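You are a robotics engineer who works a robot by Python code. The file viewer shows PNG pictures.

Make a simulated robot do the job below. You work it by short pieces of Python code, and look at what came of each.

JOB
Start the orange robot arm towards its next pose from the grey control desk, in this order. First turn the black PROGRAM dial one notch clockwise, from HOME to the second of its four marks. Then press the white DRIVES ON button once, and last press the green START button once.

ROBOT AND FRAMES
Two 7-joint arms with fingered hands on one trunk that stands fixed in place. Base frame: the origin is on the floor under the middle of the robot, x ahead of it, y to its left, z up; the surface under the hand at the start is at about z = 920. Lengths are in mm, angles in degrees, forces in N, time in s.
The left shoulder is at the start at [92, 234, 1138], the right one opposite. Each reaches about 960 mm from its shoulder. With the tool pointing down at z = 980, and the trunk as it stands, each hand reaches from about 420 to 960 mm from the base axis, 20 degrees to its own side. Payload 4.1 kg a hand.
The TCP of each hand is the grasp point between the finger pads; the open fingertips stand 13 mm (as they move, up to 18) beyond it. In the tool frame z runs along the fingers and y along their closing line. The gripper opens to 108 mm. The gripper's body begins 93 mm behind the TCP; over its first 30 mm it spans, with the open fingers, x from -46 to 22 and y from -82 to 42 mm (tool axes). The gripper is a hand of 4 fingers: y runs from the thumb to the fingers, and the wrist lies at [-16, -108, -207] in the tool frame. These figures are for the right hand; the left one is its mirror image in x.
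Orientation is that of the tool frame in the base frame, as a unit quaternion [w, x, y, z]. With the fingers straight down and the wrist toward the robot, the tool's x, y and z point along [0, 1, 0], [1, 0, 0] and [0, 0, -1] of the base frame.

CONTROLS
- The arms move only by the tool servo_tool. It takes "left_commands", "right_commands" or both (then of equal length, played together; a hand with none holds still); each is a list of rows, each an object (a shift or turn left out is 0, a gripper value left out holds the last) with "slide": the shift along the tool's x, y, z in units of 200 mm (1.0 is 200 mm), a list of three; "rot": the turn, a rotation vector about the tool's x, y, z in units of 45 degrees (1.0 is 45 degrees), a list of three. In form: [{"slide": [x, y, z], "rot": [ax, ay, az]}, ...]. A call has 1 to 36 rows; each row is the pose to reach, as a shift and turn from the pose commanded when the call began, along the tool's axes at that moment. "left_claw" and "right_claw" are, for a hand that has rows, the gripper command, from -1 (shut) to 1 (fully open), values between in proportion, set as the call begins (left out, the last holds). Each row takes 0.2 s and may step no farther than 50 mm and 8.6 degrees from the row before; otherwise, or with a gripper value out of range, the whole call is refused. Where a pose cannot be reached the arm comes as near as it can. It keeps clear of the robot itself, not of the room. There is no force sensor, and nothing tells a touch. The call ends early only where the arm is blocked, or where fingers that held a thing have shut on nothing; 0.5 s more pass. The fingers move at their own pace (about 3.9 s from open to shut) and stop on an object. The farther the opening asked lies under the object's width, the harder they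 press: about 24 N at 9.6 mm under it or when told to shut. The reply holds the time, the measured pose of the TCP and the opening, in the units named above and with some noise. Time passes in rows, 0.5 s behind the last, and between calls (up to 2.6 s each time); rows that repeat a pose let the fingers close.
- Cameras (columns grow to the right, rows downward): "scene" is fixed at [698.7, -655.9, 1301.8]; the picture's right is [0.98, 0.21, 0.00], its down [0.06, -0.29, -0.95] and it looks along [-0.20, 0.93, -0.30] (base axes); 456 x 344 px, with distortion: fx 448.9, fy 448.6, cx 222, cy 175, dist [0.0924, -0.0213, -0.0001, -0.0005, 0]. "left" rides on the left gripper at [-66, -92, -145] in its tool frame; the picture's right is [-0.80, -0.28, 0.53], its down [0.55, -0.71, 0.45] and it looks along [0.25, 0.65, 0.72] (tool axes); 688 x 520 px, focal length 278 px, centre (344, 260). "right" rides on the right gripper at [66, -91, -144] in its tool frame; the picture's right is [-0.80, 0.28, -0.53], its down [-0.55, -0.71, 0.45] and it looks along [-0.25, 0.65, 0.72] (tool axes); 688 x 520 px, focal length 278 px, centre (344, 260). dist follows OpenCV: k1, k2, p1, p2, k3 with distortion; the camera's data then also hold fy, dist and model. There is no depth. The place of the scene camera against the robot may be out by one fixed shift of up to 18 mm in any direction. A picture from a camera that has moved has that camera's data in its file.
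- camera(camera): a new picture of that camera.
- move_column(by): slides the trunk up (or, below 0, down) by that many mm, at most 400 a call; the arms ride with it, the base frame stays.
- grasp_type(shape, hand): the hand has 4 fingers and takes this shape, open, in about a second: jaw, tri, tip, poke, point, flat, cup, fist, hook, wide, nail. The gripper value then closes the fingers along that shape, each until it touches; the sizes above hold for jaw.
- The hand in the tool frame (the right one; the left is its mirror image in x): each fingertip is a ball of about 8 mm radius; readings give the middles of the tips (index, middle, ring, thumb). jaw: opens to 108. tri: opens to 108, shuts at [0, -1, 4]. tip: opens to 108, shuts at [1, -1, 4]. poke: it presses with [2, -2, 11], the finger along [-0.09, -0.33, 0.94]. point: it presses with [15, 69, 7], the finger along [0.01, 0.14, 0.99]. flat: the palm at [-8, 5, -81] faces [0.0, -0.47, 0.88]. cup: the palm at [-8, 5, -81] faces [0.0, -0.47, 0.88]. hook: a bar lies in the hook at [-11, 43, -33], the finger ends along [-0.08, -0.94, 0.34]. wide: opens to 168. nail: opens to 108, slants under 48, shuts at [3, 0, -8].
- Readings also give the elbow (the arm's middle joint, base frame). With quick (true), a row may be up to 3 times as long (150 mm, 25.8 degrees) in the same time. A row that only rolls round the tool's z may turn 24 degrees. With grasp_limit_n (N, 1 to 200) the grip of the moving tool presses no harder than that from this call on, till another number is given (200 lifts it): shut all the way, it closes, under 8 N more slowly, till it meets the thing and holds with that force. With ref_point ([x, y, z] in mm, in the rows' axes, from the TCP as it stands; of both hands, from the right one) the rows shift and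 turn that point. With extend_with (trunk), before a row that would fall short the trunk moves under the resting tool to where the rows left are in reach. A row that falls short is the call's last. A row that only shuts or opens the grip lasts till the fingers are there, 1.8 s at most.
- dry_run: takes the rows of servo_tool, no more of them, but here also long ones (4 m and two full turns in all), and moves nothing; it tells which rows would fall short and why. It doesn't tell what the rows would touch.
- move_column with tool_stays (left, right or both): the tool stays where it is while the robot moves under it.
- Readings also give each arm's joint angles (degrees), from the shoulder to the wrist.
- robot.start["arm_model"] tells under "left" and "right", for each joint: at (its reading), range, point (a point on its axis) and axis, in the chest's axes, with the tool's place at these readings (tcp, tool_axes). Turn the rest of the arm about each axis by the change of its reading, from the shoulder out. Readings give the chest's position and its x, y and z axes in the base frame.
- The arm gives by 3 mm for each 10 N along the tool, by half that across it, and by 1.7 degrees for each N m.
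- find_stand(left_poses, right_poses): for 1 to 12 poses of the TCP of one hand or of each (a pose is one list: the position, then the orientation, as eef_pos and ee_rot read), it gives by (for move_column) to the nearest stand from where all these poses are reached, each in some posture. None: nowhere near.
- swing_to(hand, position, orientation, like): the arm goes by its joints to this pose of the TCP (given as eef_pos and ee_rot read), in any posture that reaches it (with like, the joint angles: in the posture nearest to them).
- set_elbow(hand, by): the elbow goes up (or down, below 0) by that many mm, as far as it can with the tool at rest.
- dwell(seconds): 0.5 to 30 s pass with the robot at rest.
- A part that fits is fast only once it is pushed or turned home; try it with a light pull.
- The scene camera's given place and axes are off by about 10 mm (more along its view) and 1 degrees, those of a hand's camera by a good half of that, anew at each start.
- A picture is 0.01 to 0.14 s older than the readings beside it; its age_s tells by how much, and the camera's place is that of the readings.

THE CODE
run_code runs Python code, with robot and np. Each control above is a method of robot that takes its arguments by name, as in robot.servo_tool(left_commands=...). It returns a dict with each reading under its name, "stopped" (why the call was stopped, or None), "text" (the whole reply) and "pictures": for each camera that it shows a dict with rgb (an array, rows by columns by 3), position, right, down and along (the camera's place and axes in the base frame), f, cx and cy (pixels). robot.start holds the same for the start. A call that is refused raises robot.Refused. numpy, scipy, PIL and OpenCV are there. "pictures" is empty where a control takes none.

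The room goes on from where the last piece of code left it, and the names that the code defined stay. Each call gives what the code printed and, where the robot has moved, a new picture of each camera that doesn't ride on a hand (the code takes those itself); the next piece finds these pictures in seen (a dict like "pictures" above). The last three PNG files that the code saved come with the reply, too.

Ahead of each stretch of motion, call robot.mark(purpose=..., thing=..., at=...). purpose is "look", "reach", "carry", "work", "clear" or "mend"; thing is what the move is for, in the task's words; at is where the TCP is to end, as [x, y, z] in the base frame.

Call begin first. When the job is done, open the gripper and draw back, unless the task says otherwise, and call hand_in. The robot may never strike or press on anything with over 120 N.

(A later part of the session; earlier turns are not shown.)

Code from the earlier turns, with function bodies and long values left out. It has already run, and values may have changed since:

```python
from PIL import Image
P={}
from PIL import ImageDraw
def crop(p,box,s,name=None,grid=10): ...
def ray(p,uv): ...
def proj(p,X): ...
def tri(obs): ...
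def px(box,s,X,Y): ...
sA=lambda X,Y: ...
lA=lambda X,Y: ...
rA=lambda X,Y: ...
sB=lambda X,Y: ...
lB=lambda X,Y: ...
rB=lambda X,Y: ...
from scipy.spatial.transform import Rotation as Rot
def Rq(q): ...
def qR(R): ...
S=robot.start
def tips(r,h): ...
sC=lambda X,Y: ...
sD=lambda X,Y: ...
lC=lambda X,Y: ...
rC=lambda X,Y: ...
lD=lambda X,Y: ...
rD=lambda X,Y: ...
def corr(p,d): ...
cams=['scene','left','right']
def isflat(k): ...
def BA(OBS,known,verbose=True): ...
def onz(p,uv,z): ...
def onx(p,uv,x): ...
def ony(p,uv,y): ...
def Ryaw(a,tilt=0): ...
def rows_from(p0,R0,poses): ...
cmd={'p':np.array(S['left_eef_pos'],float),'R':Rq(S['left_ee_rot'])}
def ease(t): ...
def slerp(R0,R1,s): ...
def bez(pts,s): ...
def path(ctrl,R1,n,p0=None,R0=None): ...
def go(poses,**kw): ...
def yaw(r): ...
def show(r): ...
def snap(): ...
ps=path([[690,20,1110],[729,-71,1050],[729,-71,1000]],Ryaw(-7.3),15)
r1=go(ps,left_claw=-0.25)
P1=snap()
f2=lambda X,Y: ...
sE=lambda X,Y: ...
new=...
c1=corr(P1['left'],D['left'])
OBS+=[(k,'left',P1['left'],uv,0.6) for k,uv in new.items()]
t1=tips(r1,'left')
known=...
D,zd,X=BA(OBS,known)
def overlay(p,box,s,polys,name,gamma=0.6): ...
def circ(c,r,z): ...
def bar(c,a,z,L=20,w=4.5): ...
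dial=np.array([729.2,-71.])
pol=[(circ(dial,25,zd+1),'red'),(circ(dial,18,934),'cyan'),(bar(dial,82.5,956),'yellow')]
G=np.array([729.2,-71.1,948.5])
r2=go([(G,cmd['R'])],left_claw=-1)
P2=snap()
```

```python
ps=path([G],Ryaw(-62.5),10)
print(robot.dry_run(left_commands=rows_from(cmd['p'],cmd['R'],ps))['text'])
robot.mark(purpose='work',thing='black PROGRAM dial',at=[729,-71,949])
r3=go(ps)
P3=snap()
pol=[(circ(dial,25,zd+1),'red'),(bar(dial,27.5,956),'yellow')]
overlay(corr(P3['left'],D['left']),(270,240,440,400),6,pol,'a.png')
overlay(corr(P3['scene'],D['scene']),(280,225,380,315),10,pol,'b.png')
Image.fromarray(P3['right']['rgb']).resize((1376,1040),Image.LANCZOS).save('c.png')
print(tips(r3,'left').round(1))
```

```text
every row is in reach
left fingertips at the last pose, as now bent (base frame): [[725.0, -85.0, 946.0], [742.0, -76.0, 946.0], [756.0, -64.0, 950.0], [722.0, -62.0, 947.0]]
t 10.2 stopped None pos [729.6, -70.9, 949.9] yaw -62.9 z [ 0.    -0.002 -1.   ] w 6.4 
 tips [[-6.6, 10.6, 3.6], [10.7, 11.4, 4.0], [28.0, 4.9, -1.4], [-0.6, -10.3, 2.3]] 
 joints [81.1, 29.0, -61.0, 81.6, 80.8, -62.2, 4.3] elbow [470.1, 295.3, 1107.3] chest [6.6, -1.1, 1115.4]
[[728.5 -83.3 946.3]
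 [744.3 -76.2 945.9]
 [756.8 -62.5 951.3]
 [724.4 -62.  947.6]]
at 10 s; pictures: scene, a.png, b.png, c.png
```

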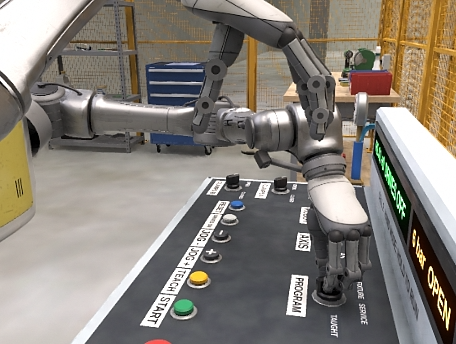

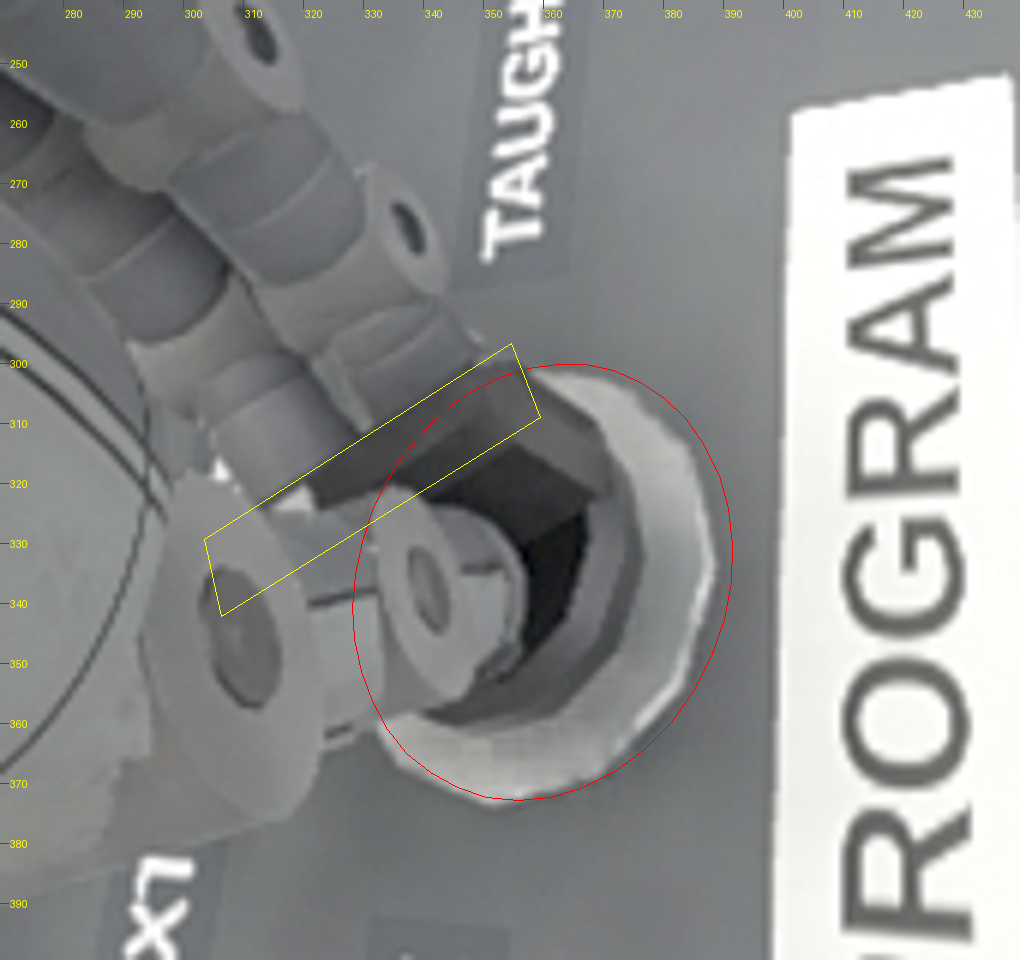

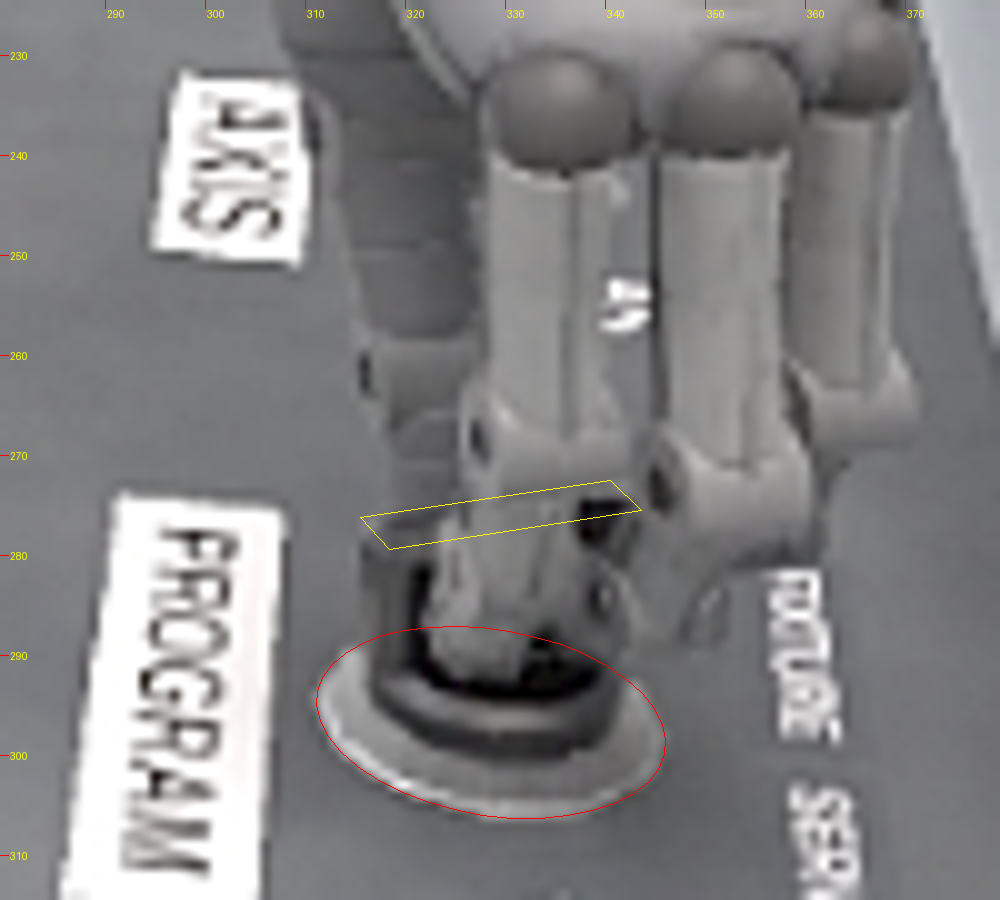

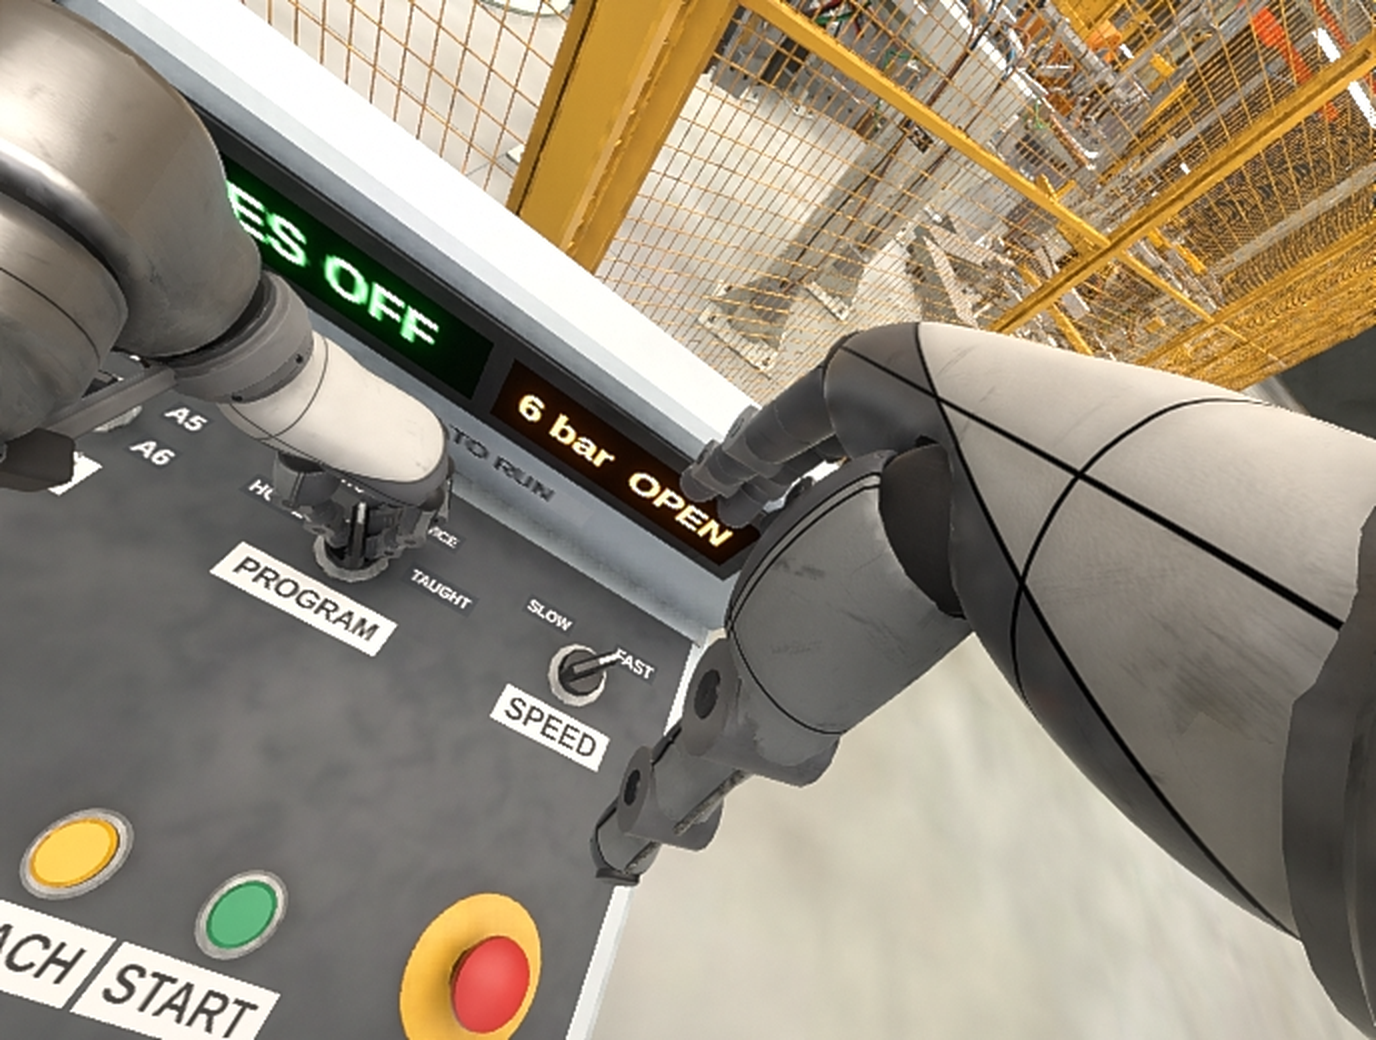

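```python
Rp=Ryaw(-62.5)
W=np.array([529,169,933.]); ST=np.array([529.2,-151,933.])
off=Rp@np.array([-2,-2,11.])
print(off)
hov=W-off+[0,0,35]
ps=path([[729,-71,1040],[715,-55,1045],[545,150,1035],hov],Rp,13)
print(np.array([p for p,_ in ps]).round(0))
print(robot.dry_run(left_commands=rows_from(cmd['p'],cmd['R'],ps+[(W-off-[0,0,10],Rp),(hov,Rp),(ST-off+[0,0,35],Rp),(ST-off-[0,0,10],Rp)]))['text'])
print('estop',onz(corr(P['right'],D['right']),rB(1230,562),960))
```

```text
[ -2.69751889   0.85052444 -11.        ]
[[ 729.  -71.  955.]
 [ 729.  -70.  972.]
 [ 724.  -65.  998.]
 [ 708.  -46. 1020.]
 [ 683.  -17. 1029.]
 [ 657.   16. 1031.]
 [ 629.   49. 1029.]
 [ 602.   81. 1024.]
 [ 578.  111. 1016.]
 [ 557.  136. 1007.]
 [ 542.  155.  996.]
 [ 534.  166.  984.]
 [ 532.  168.  979.]]
every row is in reach
left fingertips at the last pose, as now bent (base frame): [[530.0, -165.0, 932.0], [545.0, -157.0, 932.0], [558.0, -143.0, 937.0], [525.0, -143.0, 934.0]]
estop [ 539.39961761 -280.12901331  960.        ]
at 10 s; pictures: scene
```

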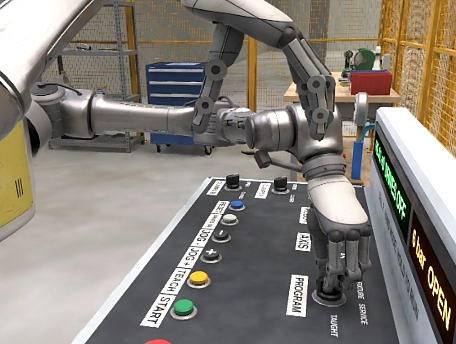

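```python
robot.mark(purpose='clear',thing='black PROGRAM dial',at=[729,-71,949])
r=go([(G,cmd['R'])],left_claw=-0.5)
assert r['left_width']>18
robot.mark(purpose='reach',thing='white DRIVES ON button',at=hov.round(0).tolist())
r4=go(ps)
r5=robot.grasp_type(shape='poke',hand='left'); show(r5)
P5=snap()
print(tips(r5,'left').round(1))
pol=[(circ(dial,25,zd+1),'red'),(bar(dial,27.5,956),'yellow'),(circ(W,14,933),'red'),(circ(ST,14,933),'red')]
overlay(corr(P5['left'],D['left']),(0,0,688,520),2,pol,'a.png',1)
overlay(corr(P5['scene'],D['scene']),(160,150,380,330),6,pol,'b.png')
overlay(corr(P5['right'],D['right']),(100,220,250,335),7,pol,'c.png')
```

```text
t 11.8 stopped None pos [728.1, -70.3, 949.0] yaw -62.7 z [ 0.001  0.002 -1.   ] w 26.4 
 tips [[-8.1, 21.2, 4.0], [9.4, 20.4, 4.0], [27.2, 22.6, 0.8], [1.2, -22.5, 3.8]] 
 joints [81.2, 28.9, -61.1, 81.6, 80.6, -62.3, 4.5] elbow [471.5, 296.3, 1105.2] chest [6.1, -1.2, 1115.4]
t 15.4 stopped None pos [533.0, 170.6, 979.2] yaw -62.7 z [ 0.  0. -1.] w 26.6 
 tips [[-8.1, 21.2, 4.0], [9.4, 20.4, 4.0], [28.1, 21.9, 0.4], [1.2, -22.5, 3.8]] 
 joints [62.9, 74.1, -48.1, 133.0, 90.3, -60.5, 11.2] elbow [300.1, 556.3, 1135.5] chest [3.4, 1.0, 1115.1]
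t 17.0 stopped None pos [533.0, 170.7, 979.3] yaw -62.7 z [ 0.002  0.    -1.   ] w 0.1 
 tips [[-3.4, 3.3, 3.5], [10.2, -4.4, -46.6], [26.9, -8.4, -53.4], [-6.0, -1.1, -43.5]] 
 joints [62.9, 74.1, -48.1, 133.0, 90.3, -60.5, 11.2] elbow [300.1, 556.3, 1135.5] chest [3.3, 1.0, 1115.1]
[[ 531.5  166.2  975.8]
 [ 540.   179.3 1025.9]
 [ 552.9  190.5 1032.7]
 [ 527.1  168.9 1022.8]]
at 17 s; pictures: scene, a.png, b.png, c.png
```

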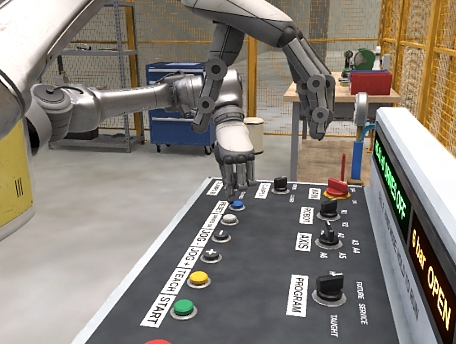

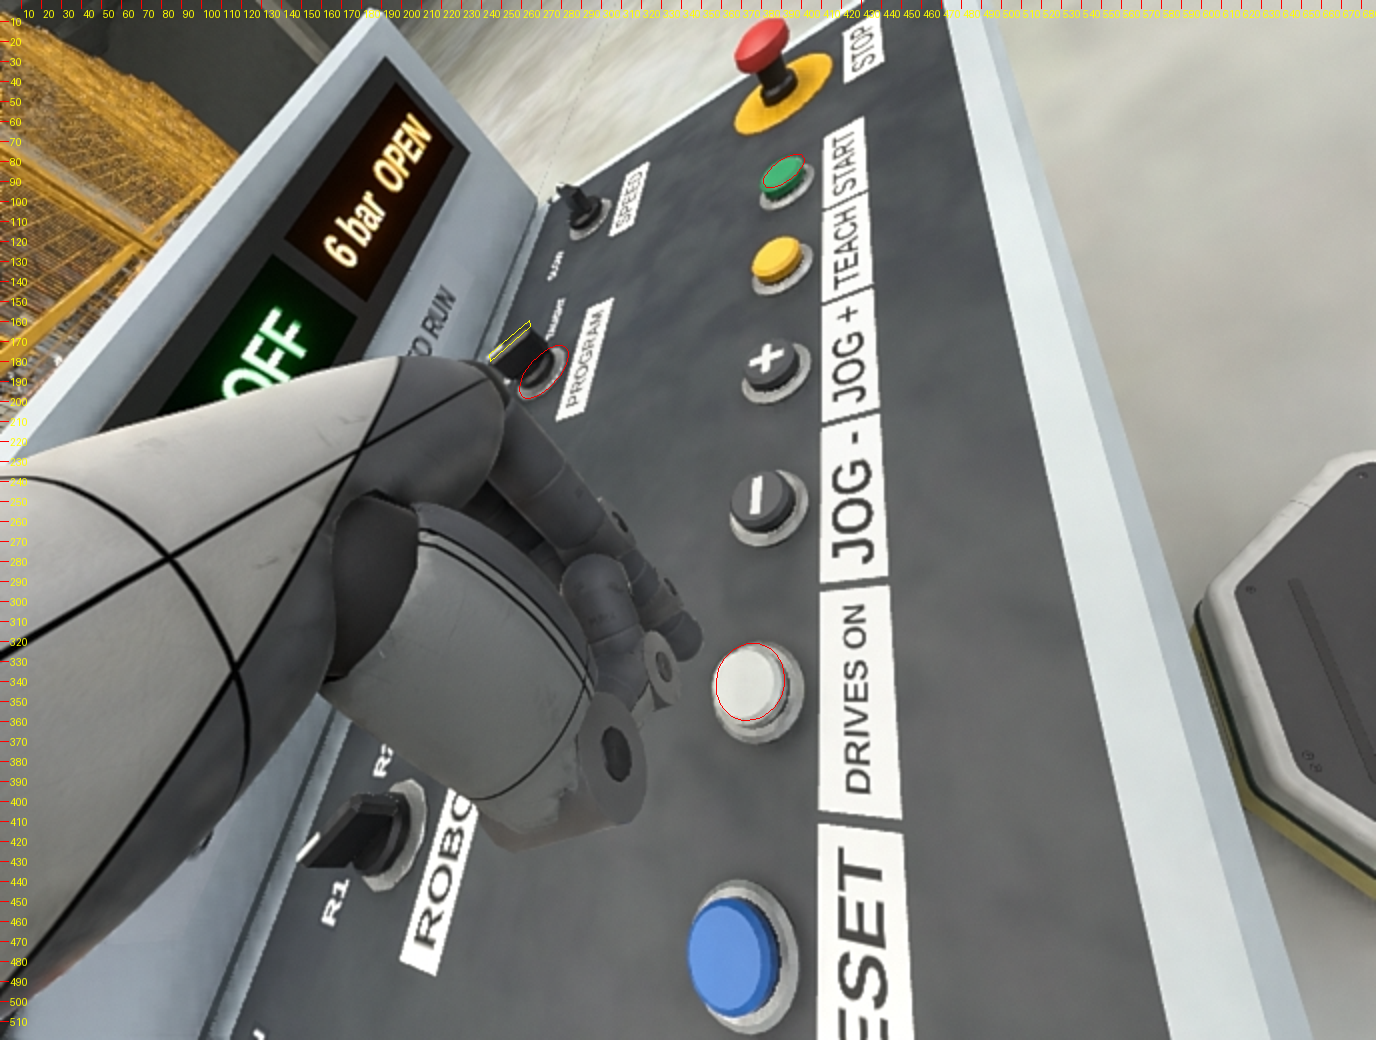

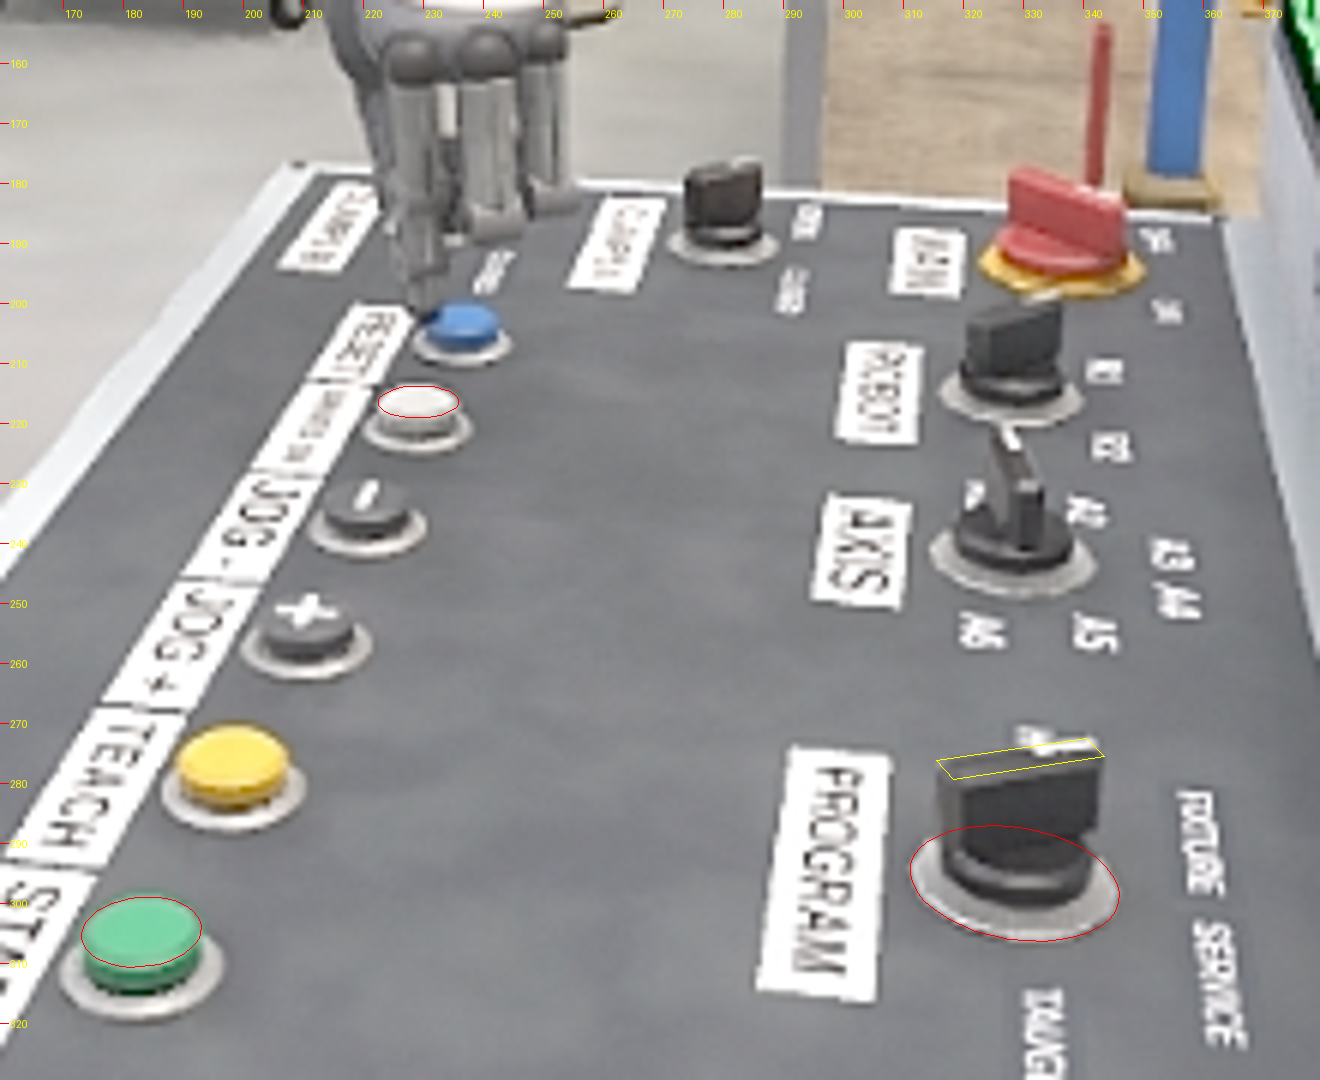

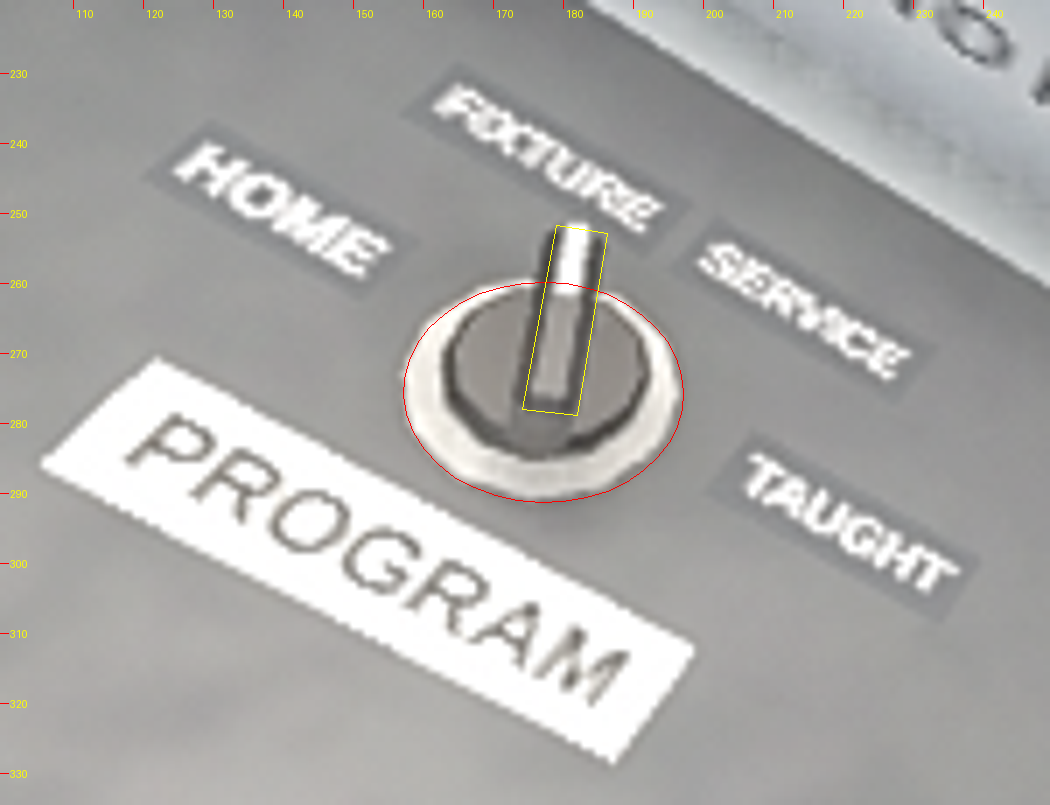

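```python
top=cmd['p']+np.array([-2.0,2.3,-34.8])
robot.mark(purpose='work',thing='white DRIVES ON button',at=(top-[0,0,7]).round(0).tolist())
ps=[(top+[1,-1,28],Rp),(top+[0,0,15],Rp),(top+[0,0,5],Rp),(top+[0,0,-1],Rp),(top+[0,0,-5],Rp),(top+[0,0,-7],Rp)]
r6=go(ps)
P6=snap()
print(cmd['p'],tips(r6,'left').round(1))
overlay(corr(P6['left'],D['left']),(270,250,420,380),6,pol[2:3],'a.png',1)
overlay(corr(P6['scene'],D['scene']),(200,185,260,245),12,pol[2:3],'b.png')
Image.fromarray(P6['right']['rgb']).save('c.png')
```

```text
t 18.7 stopped None pos [530.3, 169.5, 940.5] yaw -62.8 z [ 0.003 -0.003 -1.   ] w 0.1 
 tips [[-3.1, -0.5, 3.3], [9.1, -3.4, -49.5], [26.6, -8.2, -59.6], [-6.9, -3.5, -43.6]] 
 joints [58.4, 73.2, -50.1, 134.0, 84.4, -57.8, 11.4] elbow [299.5, 557.7, 1114.3] chest [3.0, 0.7, 1115.2]
[529.69751889 170.44947556 937.2       ] [[ 527.3  168.5  937.2]
 [ 536.7  176.9  990. ]
 [ 550.   189.1 1000.1]
 [ 522.4  169.6  984.1]]
at 19 s; pictures: scene, a.png, b.png, c.png
```

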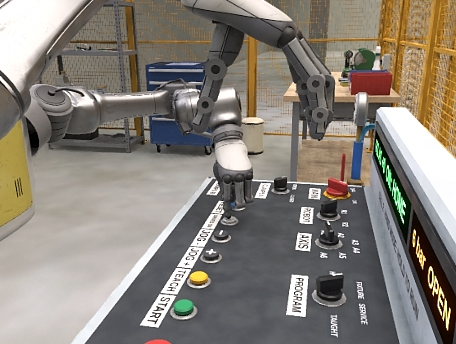

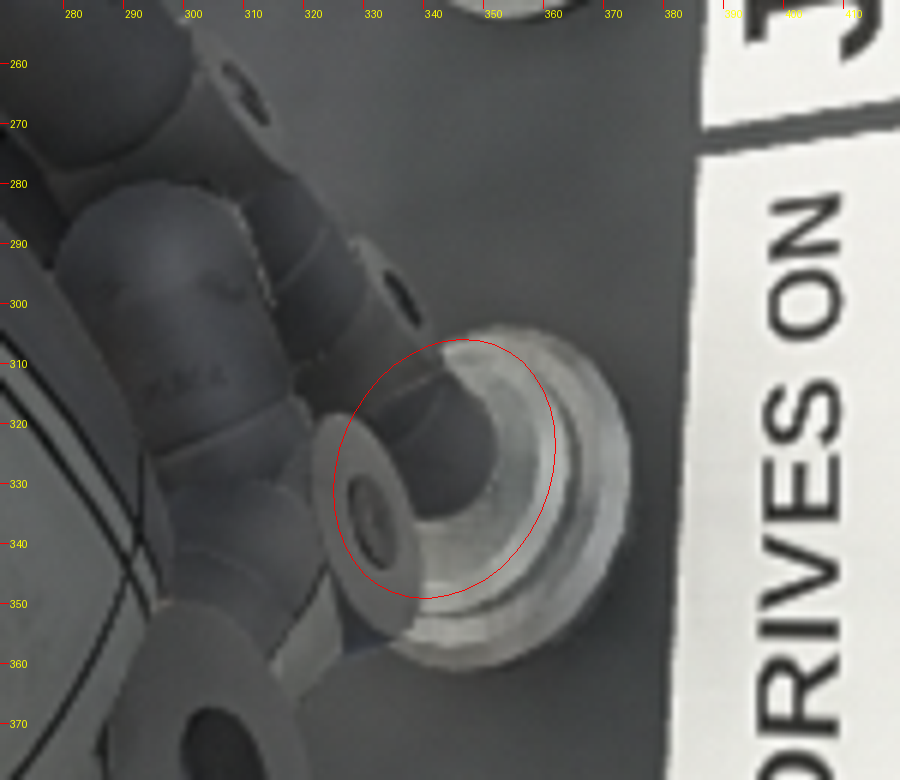

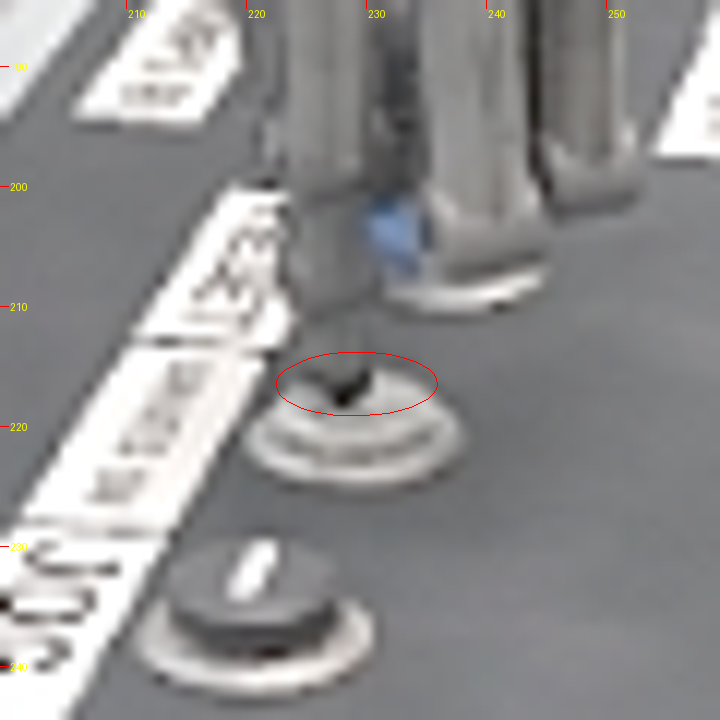

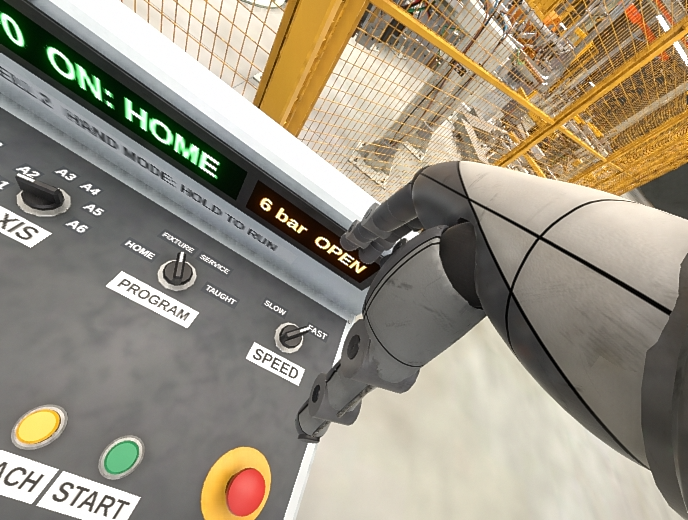

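```python
top2=top+(ST-W)+[0.5,0,0]
hov2=top2+[0,0,20]
ps=path([cmd['p']+[0,0,75],cmd['p']+[0,-15,80],hov2+[0,15,55],hov2],Rp,13)
print(np.array([p for p,_ in ps]).round(0))
robot.mark(purpose='reach',thing='green START button',at=hov2.round(0).tolist())
r7=go(ps)
P7=snap()
print(cmd['p'],tips(r7,'left').round(1))
overlay(corr(P7['left'],D['left']),(0,0,688,520),2,pol[3:],'a.png',1)
overlay(corr(P7['scene'],D['scene']),(130,190,270,344),6,pol[2:],'b.png')
Image.fromarray(P7['right']['rgb']).resize((1376,1040),Image.LANCZOS).save('c.png')
```

```text
[[ 530.  170.  943.]
 [ 530.  169.  961.]
 [ 530.  158.  985.]
 [ 530.  128. 1000.]
 [ 530.   90. 1007.]
 [ 530.   48. 1009.]
 [ 530.    5. 1008.]
 [ 530.  -37. 1004.]
 [ 530.  -76.  999.]
 [ 530. -109.  991.]
 [ 530. -133.  981.]
 [ 530. -147.  970.]
 [ 530. -150.  964.]]
t 22.6 stopped None pos [529.1, -148.7, 966.9] yaw -62.6 z [ 0.001  0.002 -1.   ] w 0.1 
 tips [[-1.5, 1.1, 2.5], [9.1, -3.4, -49.5], [26.6, -8.2, -59.6], [-6.9, -3.5, -43.6]] 
 joints [81.5, 28.4, -64.8, 116.2, 64.1, -69.7, 42.5] elbow [468.9, 288.3, 1104.2] chest [5.5, -1.9, 1113.7]
[ 530.39751889 -149.55052444  964.2       ] [[ 528.3 -150.4  964.4]
 [ 535.5 -141.6 1016.4]
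 [ 548.9 -129.3 1026.6]
 [ 521.3 -148.9 1010.5]]
at 23 s; pictures: scene, a.png, b.png, c.png
```

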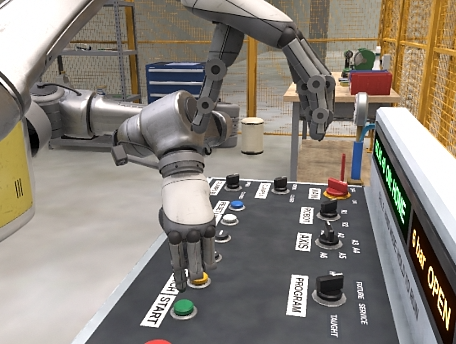

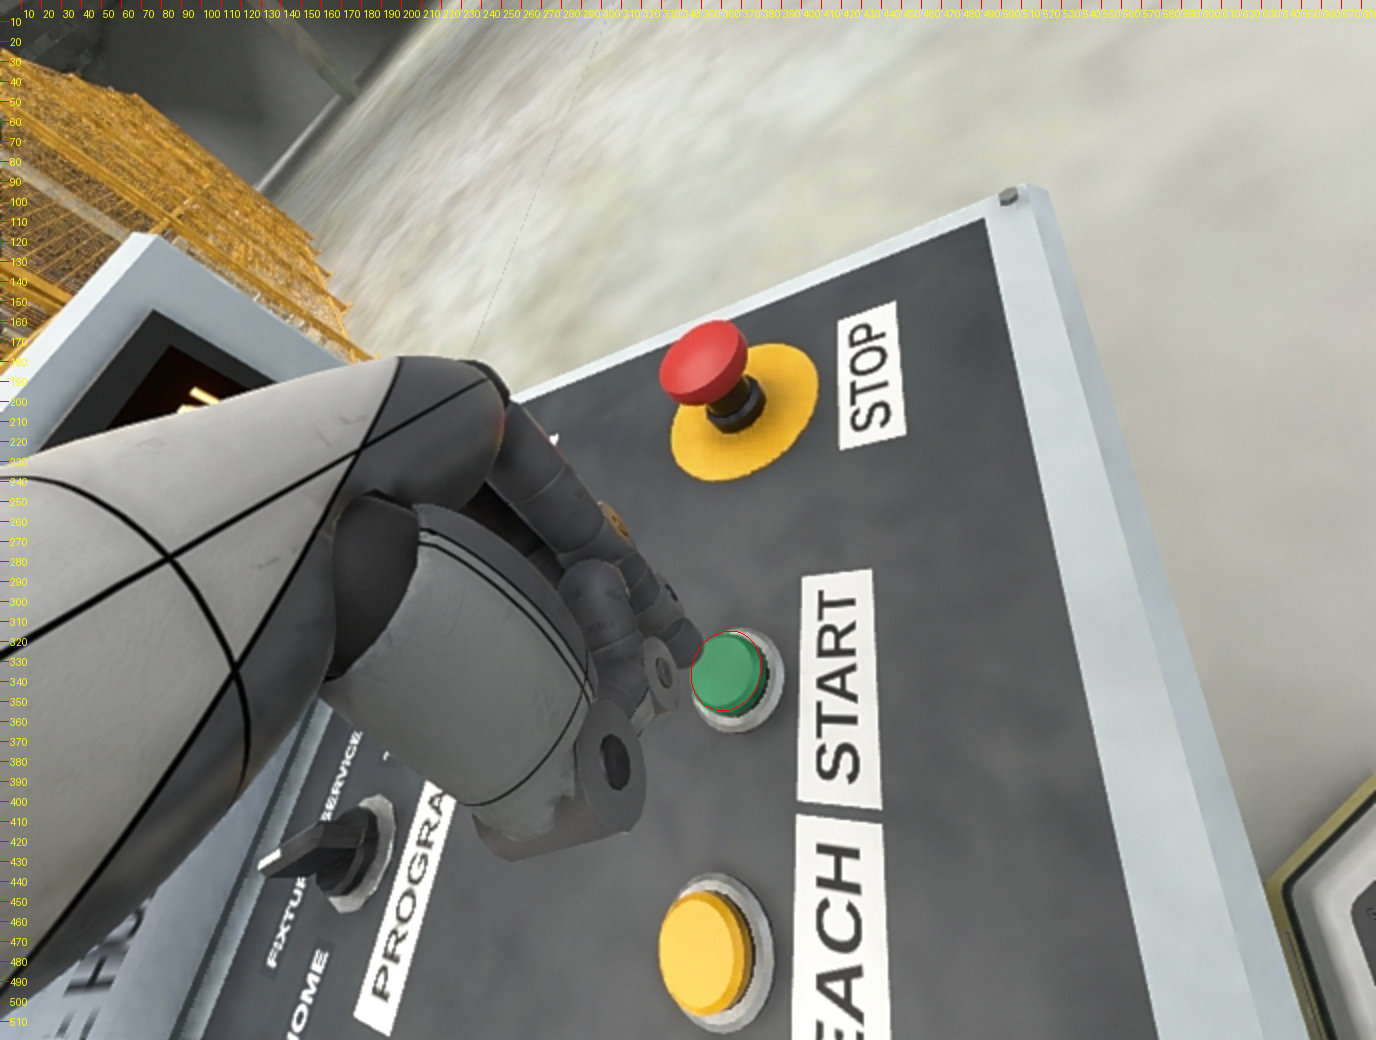

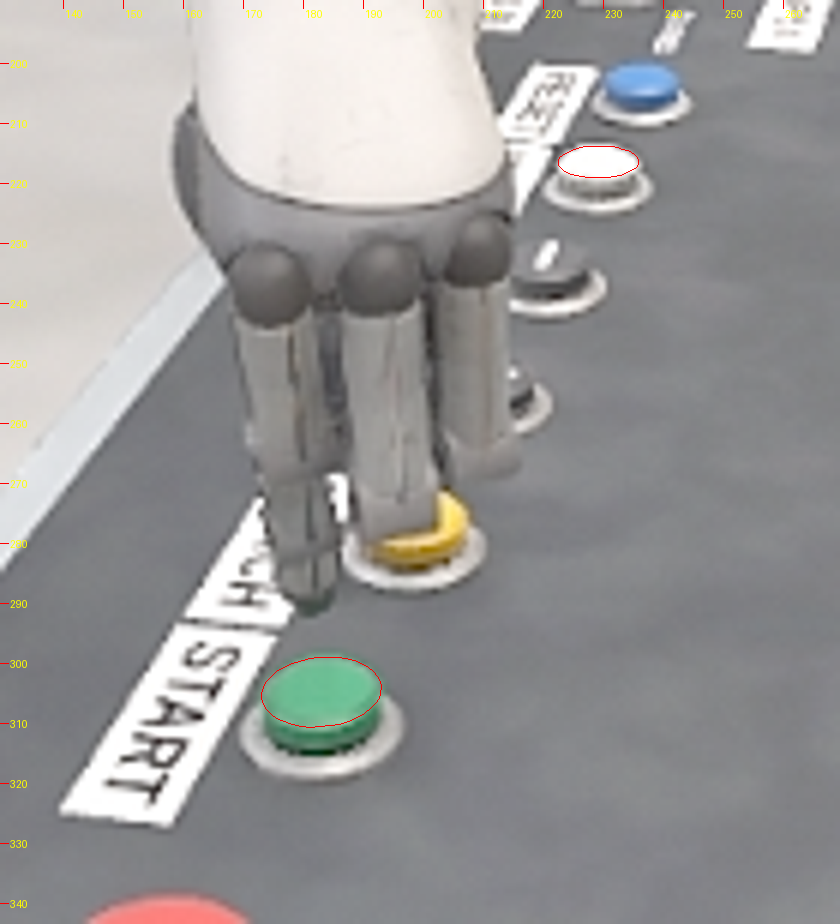

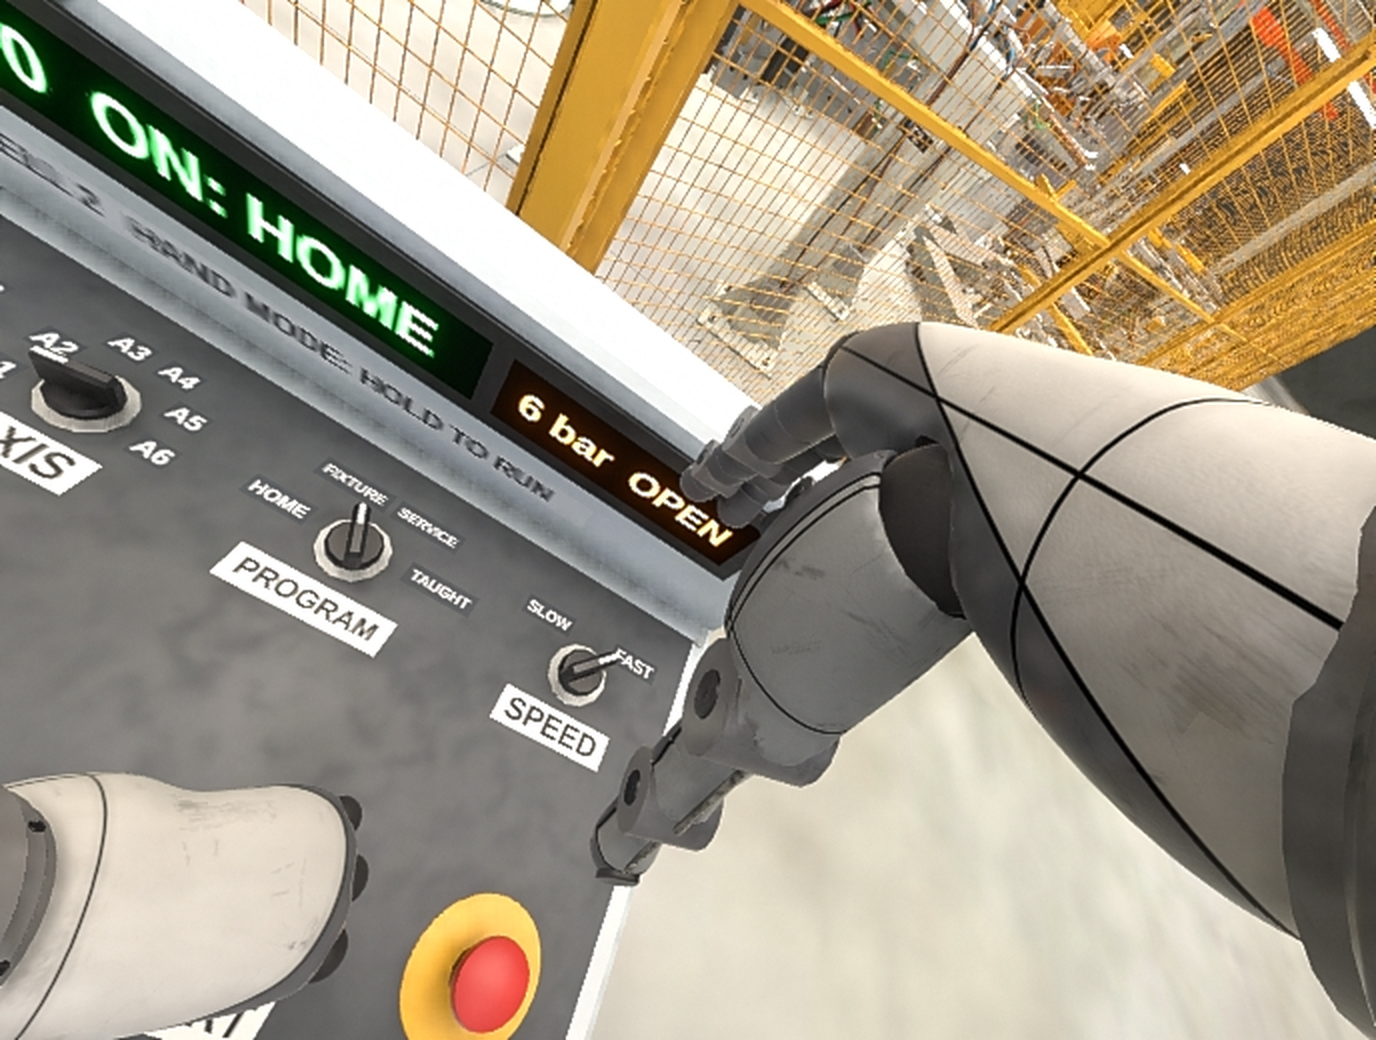

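```python
top2=cmd['p']+np.array([1.2,-0.8,-23.2])
robot.mark(purpose='work',thing='green START button',at=(top2-[0,0,7]).round(0).tolist())
ps=[(top2+[0,0,15],Rp),(top2+[0,0,5],Rp),(top2+[0,0,-1],Rp),(top2+[0,0,-5],Rp),(top2+[0,0,-7],Rp)]
r8=go(ps)
P8=snap()
print(cmd['p'],tips(r8,'left').round(1))
overlay(corr(P8['left'],D['left']),(270,250,420,380),6,pol[3:],'a.png',1)
overlay(corr(P8['scene'],D['scene']),(150,270,220,330),12,pol[3:],'b.png')
Image.fromarray(P8['right']['rgb']).resize((1376,1040),Image.LANCZOS).save('c.png')
```

```text
t 23.8 stopped None pos [531.2, -151.1, 941.9] yaw -62.6 z [ 0.005 -0.005 -1.   ] w 0.1 
 tips [[-1.8, -0.4, 3.8], [9.1, -3.4, -49.5], [26.6, -8.2, -59.6], [-6.9, -3.5, -43.6]] 
 joints [78.9, 27.7, -66.6, 115.8, 60.6, -68.3, 42.4] elbow [469.9, 290.8, 1086.2] chest [4.2, -0.1, 1114.8]
[ 531.59751889 -150.35052444  934.        ] [[ 529.4 -151.6  938.1]
 [ 537.4 -143.6  991.4]
 [ 550.7 -131.3 1001.5]
 [ 523.2 -151.   985.5]]
at 24 s; pictures: scene, a.png, b.png, c.png
```

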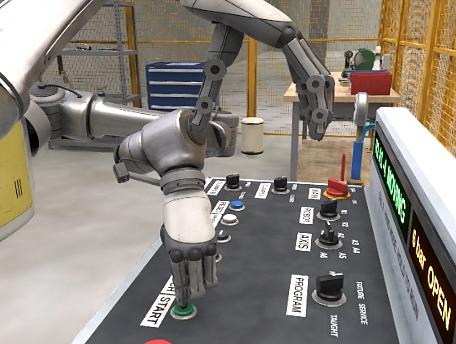

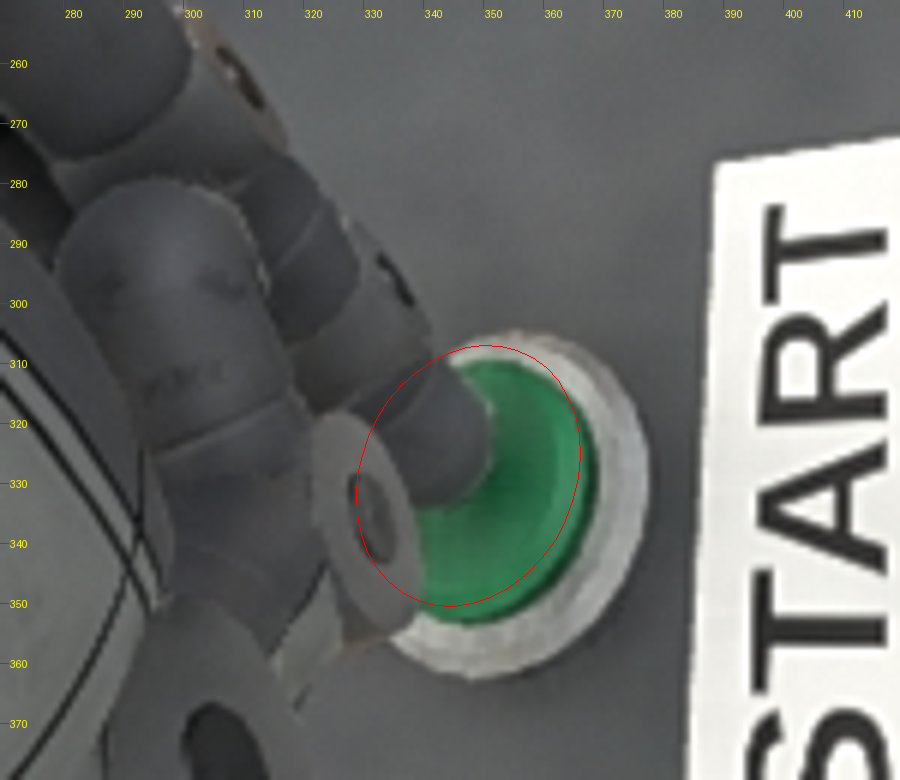

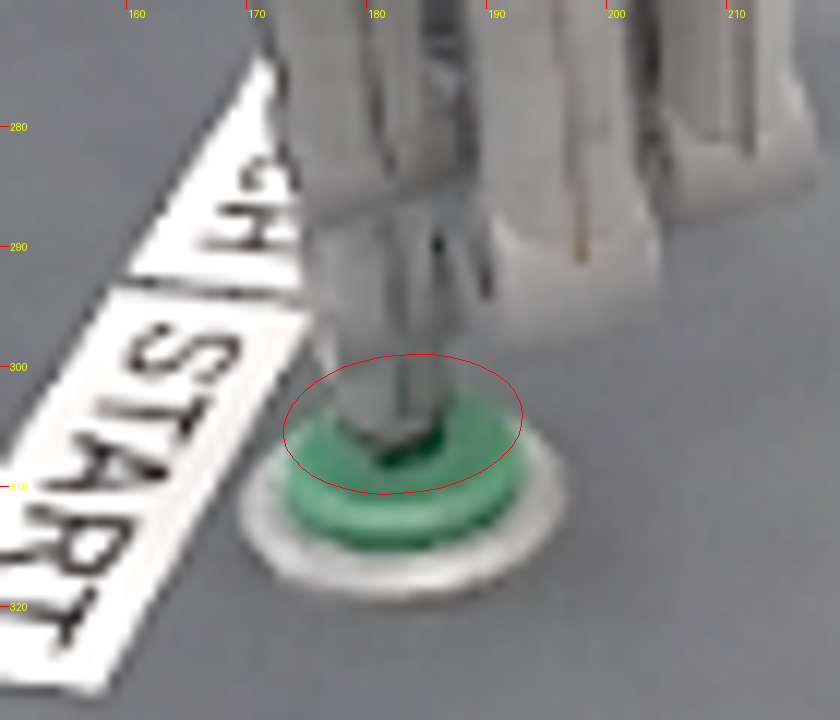

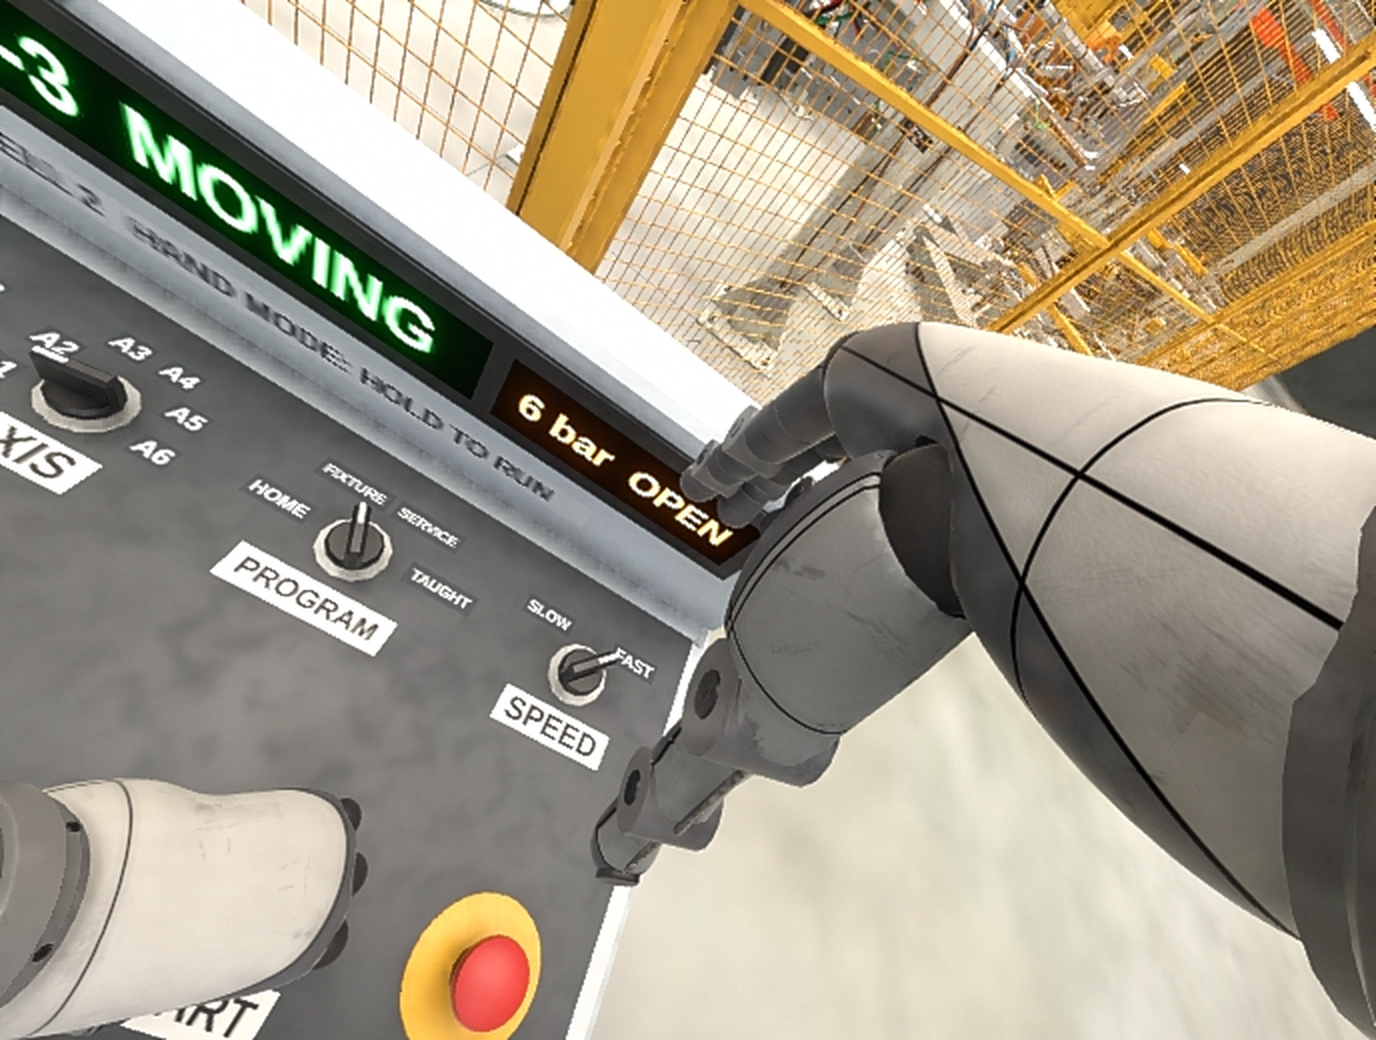

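```python
pa=robot.camera(camera='right'); print(pa['t'])
Image.fromarray(pa['pictures']['right']['rgb']).save('a.png')
end=np.array([540,60,1110.])
ps=path([cmd['p']+[0,0,80],cmd['p']+[0,40,110],end],Ryaw(-35),11)
print(np.array([p for p,_ in ps]).round(0))
dr=robot.dry_run(left_commands=rows_from(cmd['p'],cmd['R'],ps))['text']; print(dr)
assert 'every row' in dr
robot.mark(purpose='clear',thing='green START button',at=end.tolist())
r9=go(ps,left_claw=1)
P9=snap()
Image.fromarray(P9['left']['rgb']).resize((1376,1040),Image.LANCZOS).save('b.png')
Image.fromarray(P9['right']['rgb']).resize((1376,1040),Image.LANCZOS).save('c.png')
```

```text
Traceback (most recent call last):
  File "code18", line 2, in <module>
    pa=robot.camera(camera='right'); print(pa['t'])
                                           ~~^^^^^
KeyError: 't'
at 26 s; pictures: none, as the robot has not moved
```

```python
Image.fromarray(pa['pictures']['right']['rgb']).save('a.png')
end=np.array([540,60,1110.])
ps=path([cmd['p']+[0,0,80],cmd['p']+[0,40,110],end],Ryaw(-35),11)
print(np.array([p for p,_ in ps]).round(0))
dr=robot.dry_run(left_commands=rows_from(cmd['p'],cmd['R'],ps))['text']; print(dr)
assert 'every row' in dr
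robot.mark(purpose='clear',thing='green START button',at=end.tolist())
r9=go(ps,left_claw=1)
P9=snap()
Image.fromarray(P9['left']['rgb']).resize((1376,1040),Image.LANCZOS).save('b.png')
Image.fromarray(P9['right']['rgb']).resize((1376,1040),Image.LANCZOS).save('c.png')
```

```text
[[ 532. -150.  941.]
 [ 532. -149.  960.]
 [ 532. -141.  987.]
 [ 532. -122. 1015.]
 [ 533.  -92. 1040.]
 [ 535.  -57. 1060.]
 [ 536.  -22. 1076.]
 [ 538.   10. 1090.]
 [ 539.   36. 1101.]
 [ 540.   54. 1108.]
 [ 540.   60. 1110.]]
every row is in reach
left fingertips at the last pose, as now bent (base frame): [[531.0, 61.0, 1112.0], [542.0, 71.0, 1161.0], [548.0, 87.0, 1171.0], [532.0, 58.0, 1155.0]]
t 31.4 stopped None pos [539.8, 60.2, 1110.5] yaw -35.1 z [ 0.001 -0.002 -1.   ] w 0.1 
 tips [[-3.3, 0.2, 2.5], [9.1, -3.4, -49.5], [26.6, -8.2, -59.6], [-6.9, -3.5, -43.6]] 
 joints [85.5, 57.2, -48.2, 130.7, 81.1, -84.4, 58.1] elbow [401.6, 455.5, 1196.3] chest [4.9, -0.7, 1110.6]
at 31 s; pictures: scene, a.png, b.png, c.png
```

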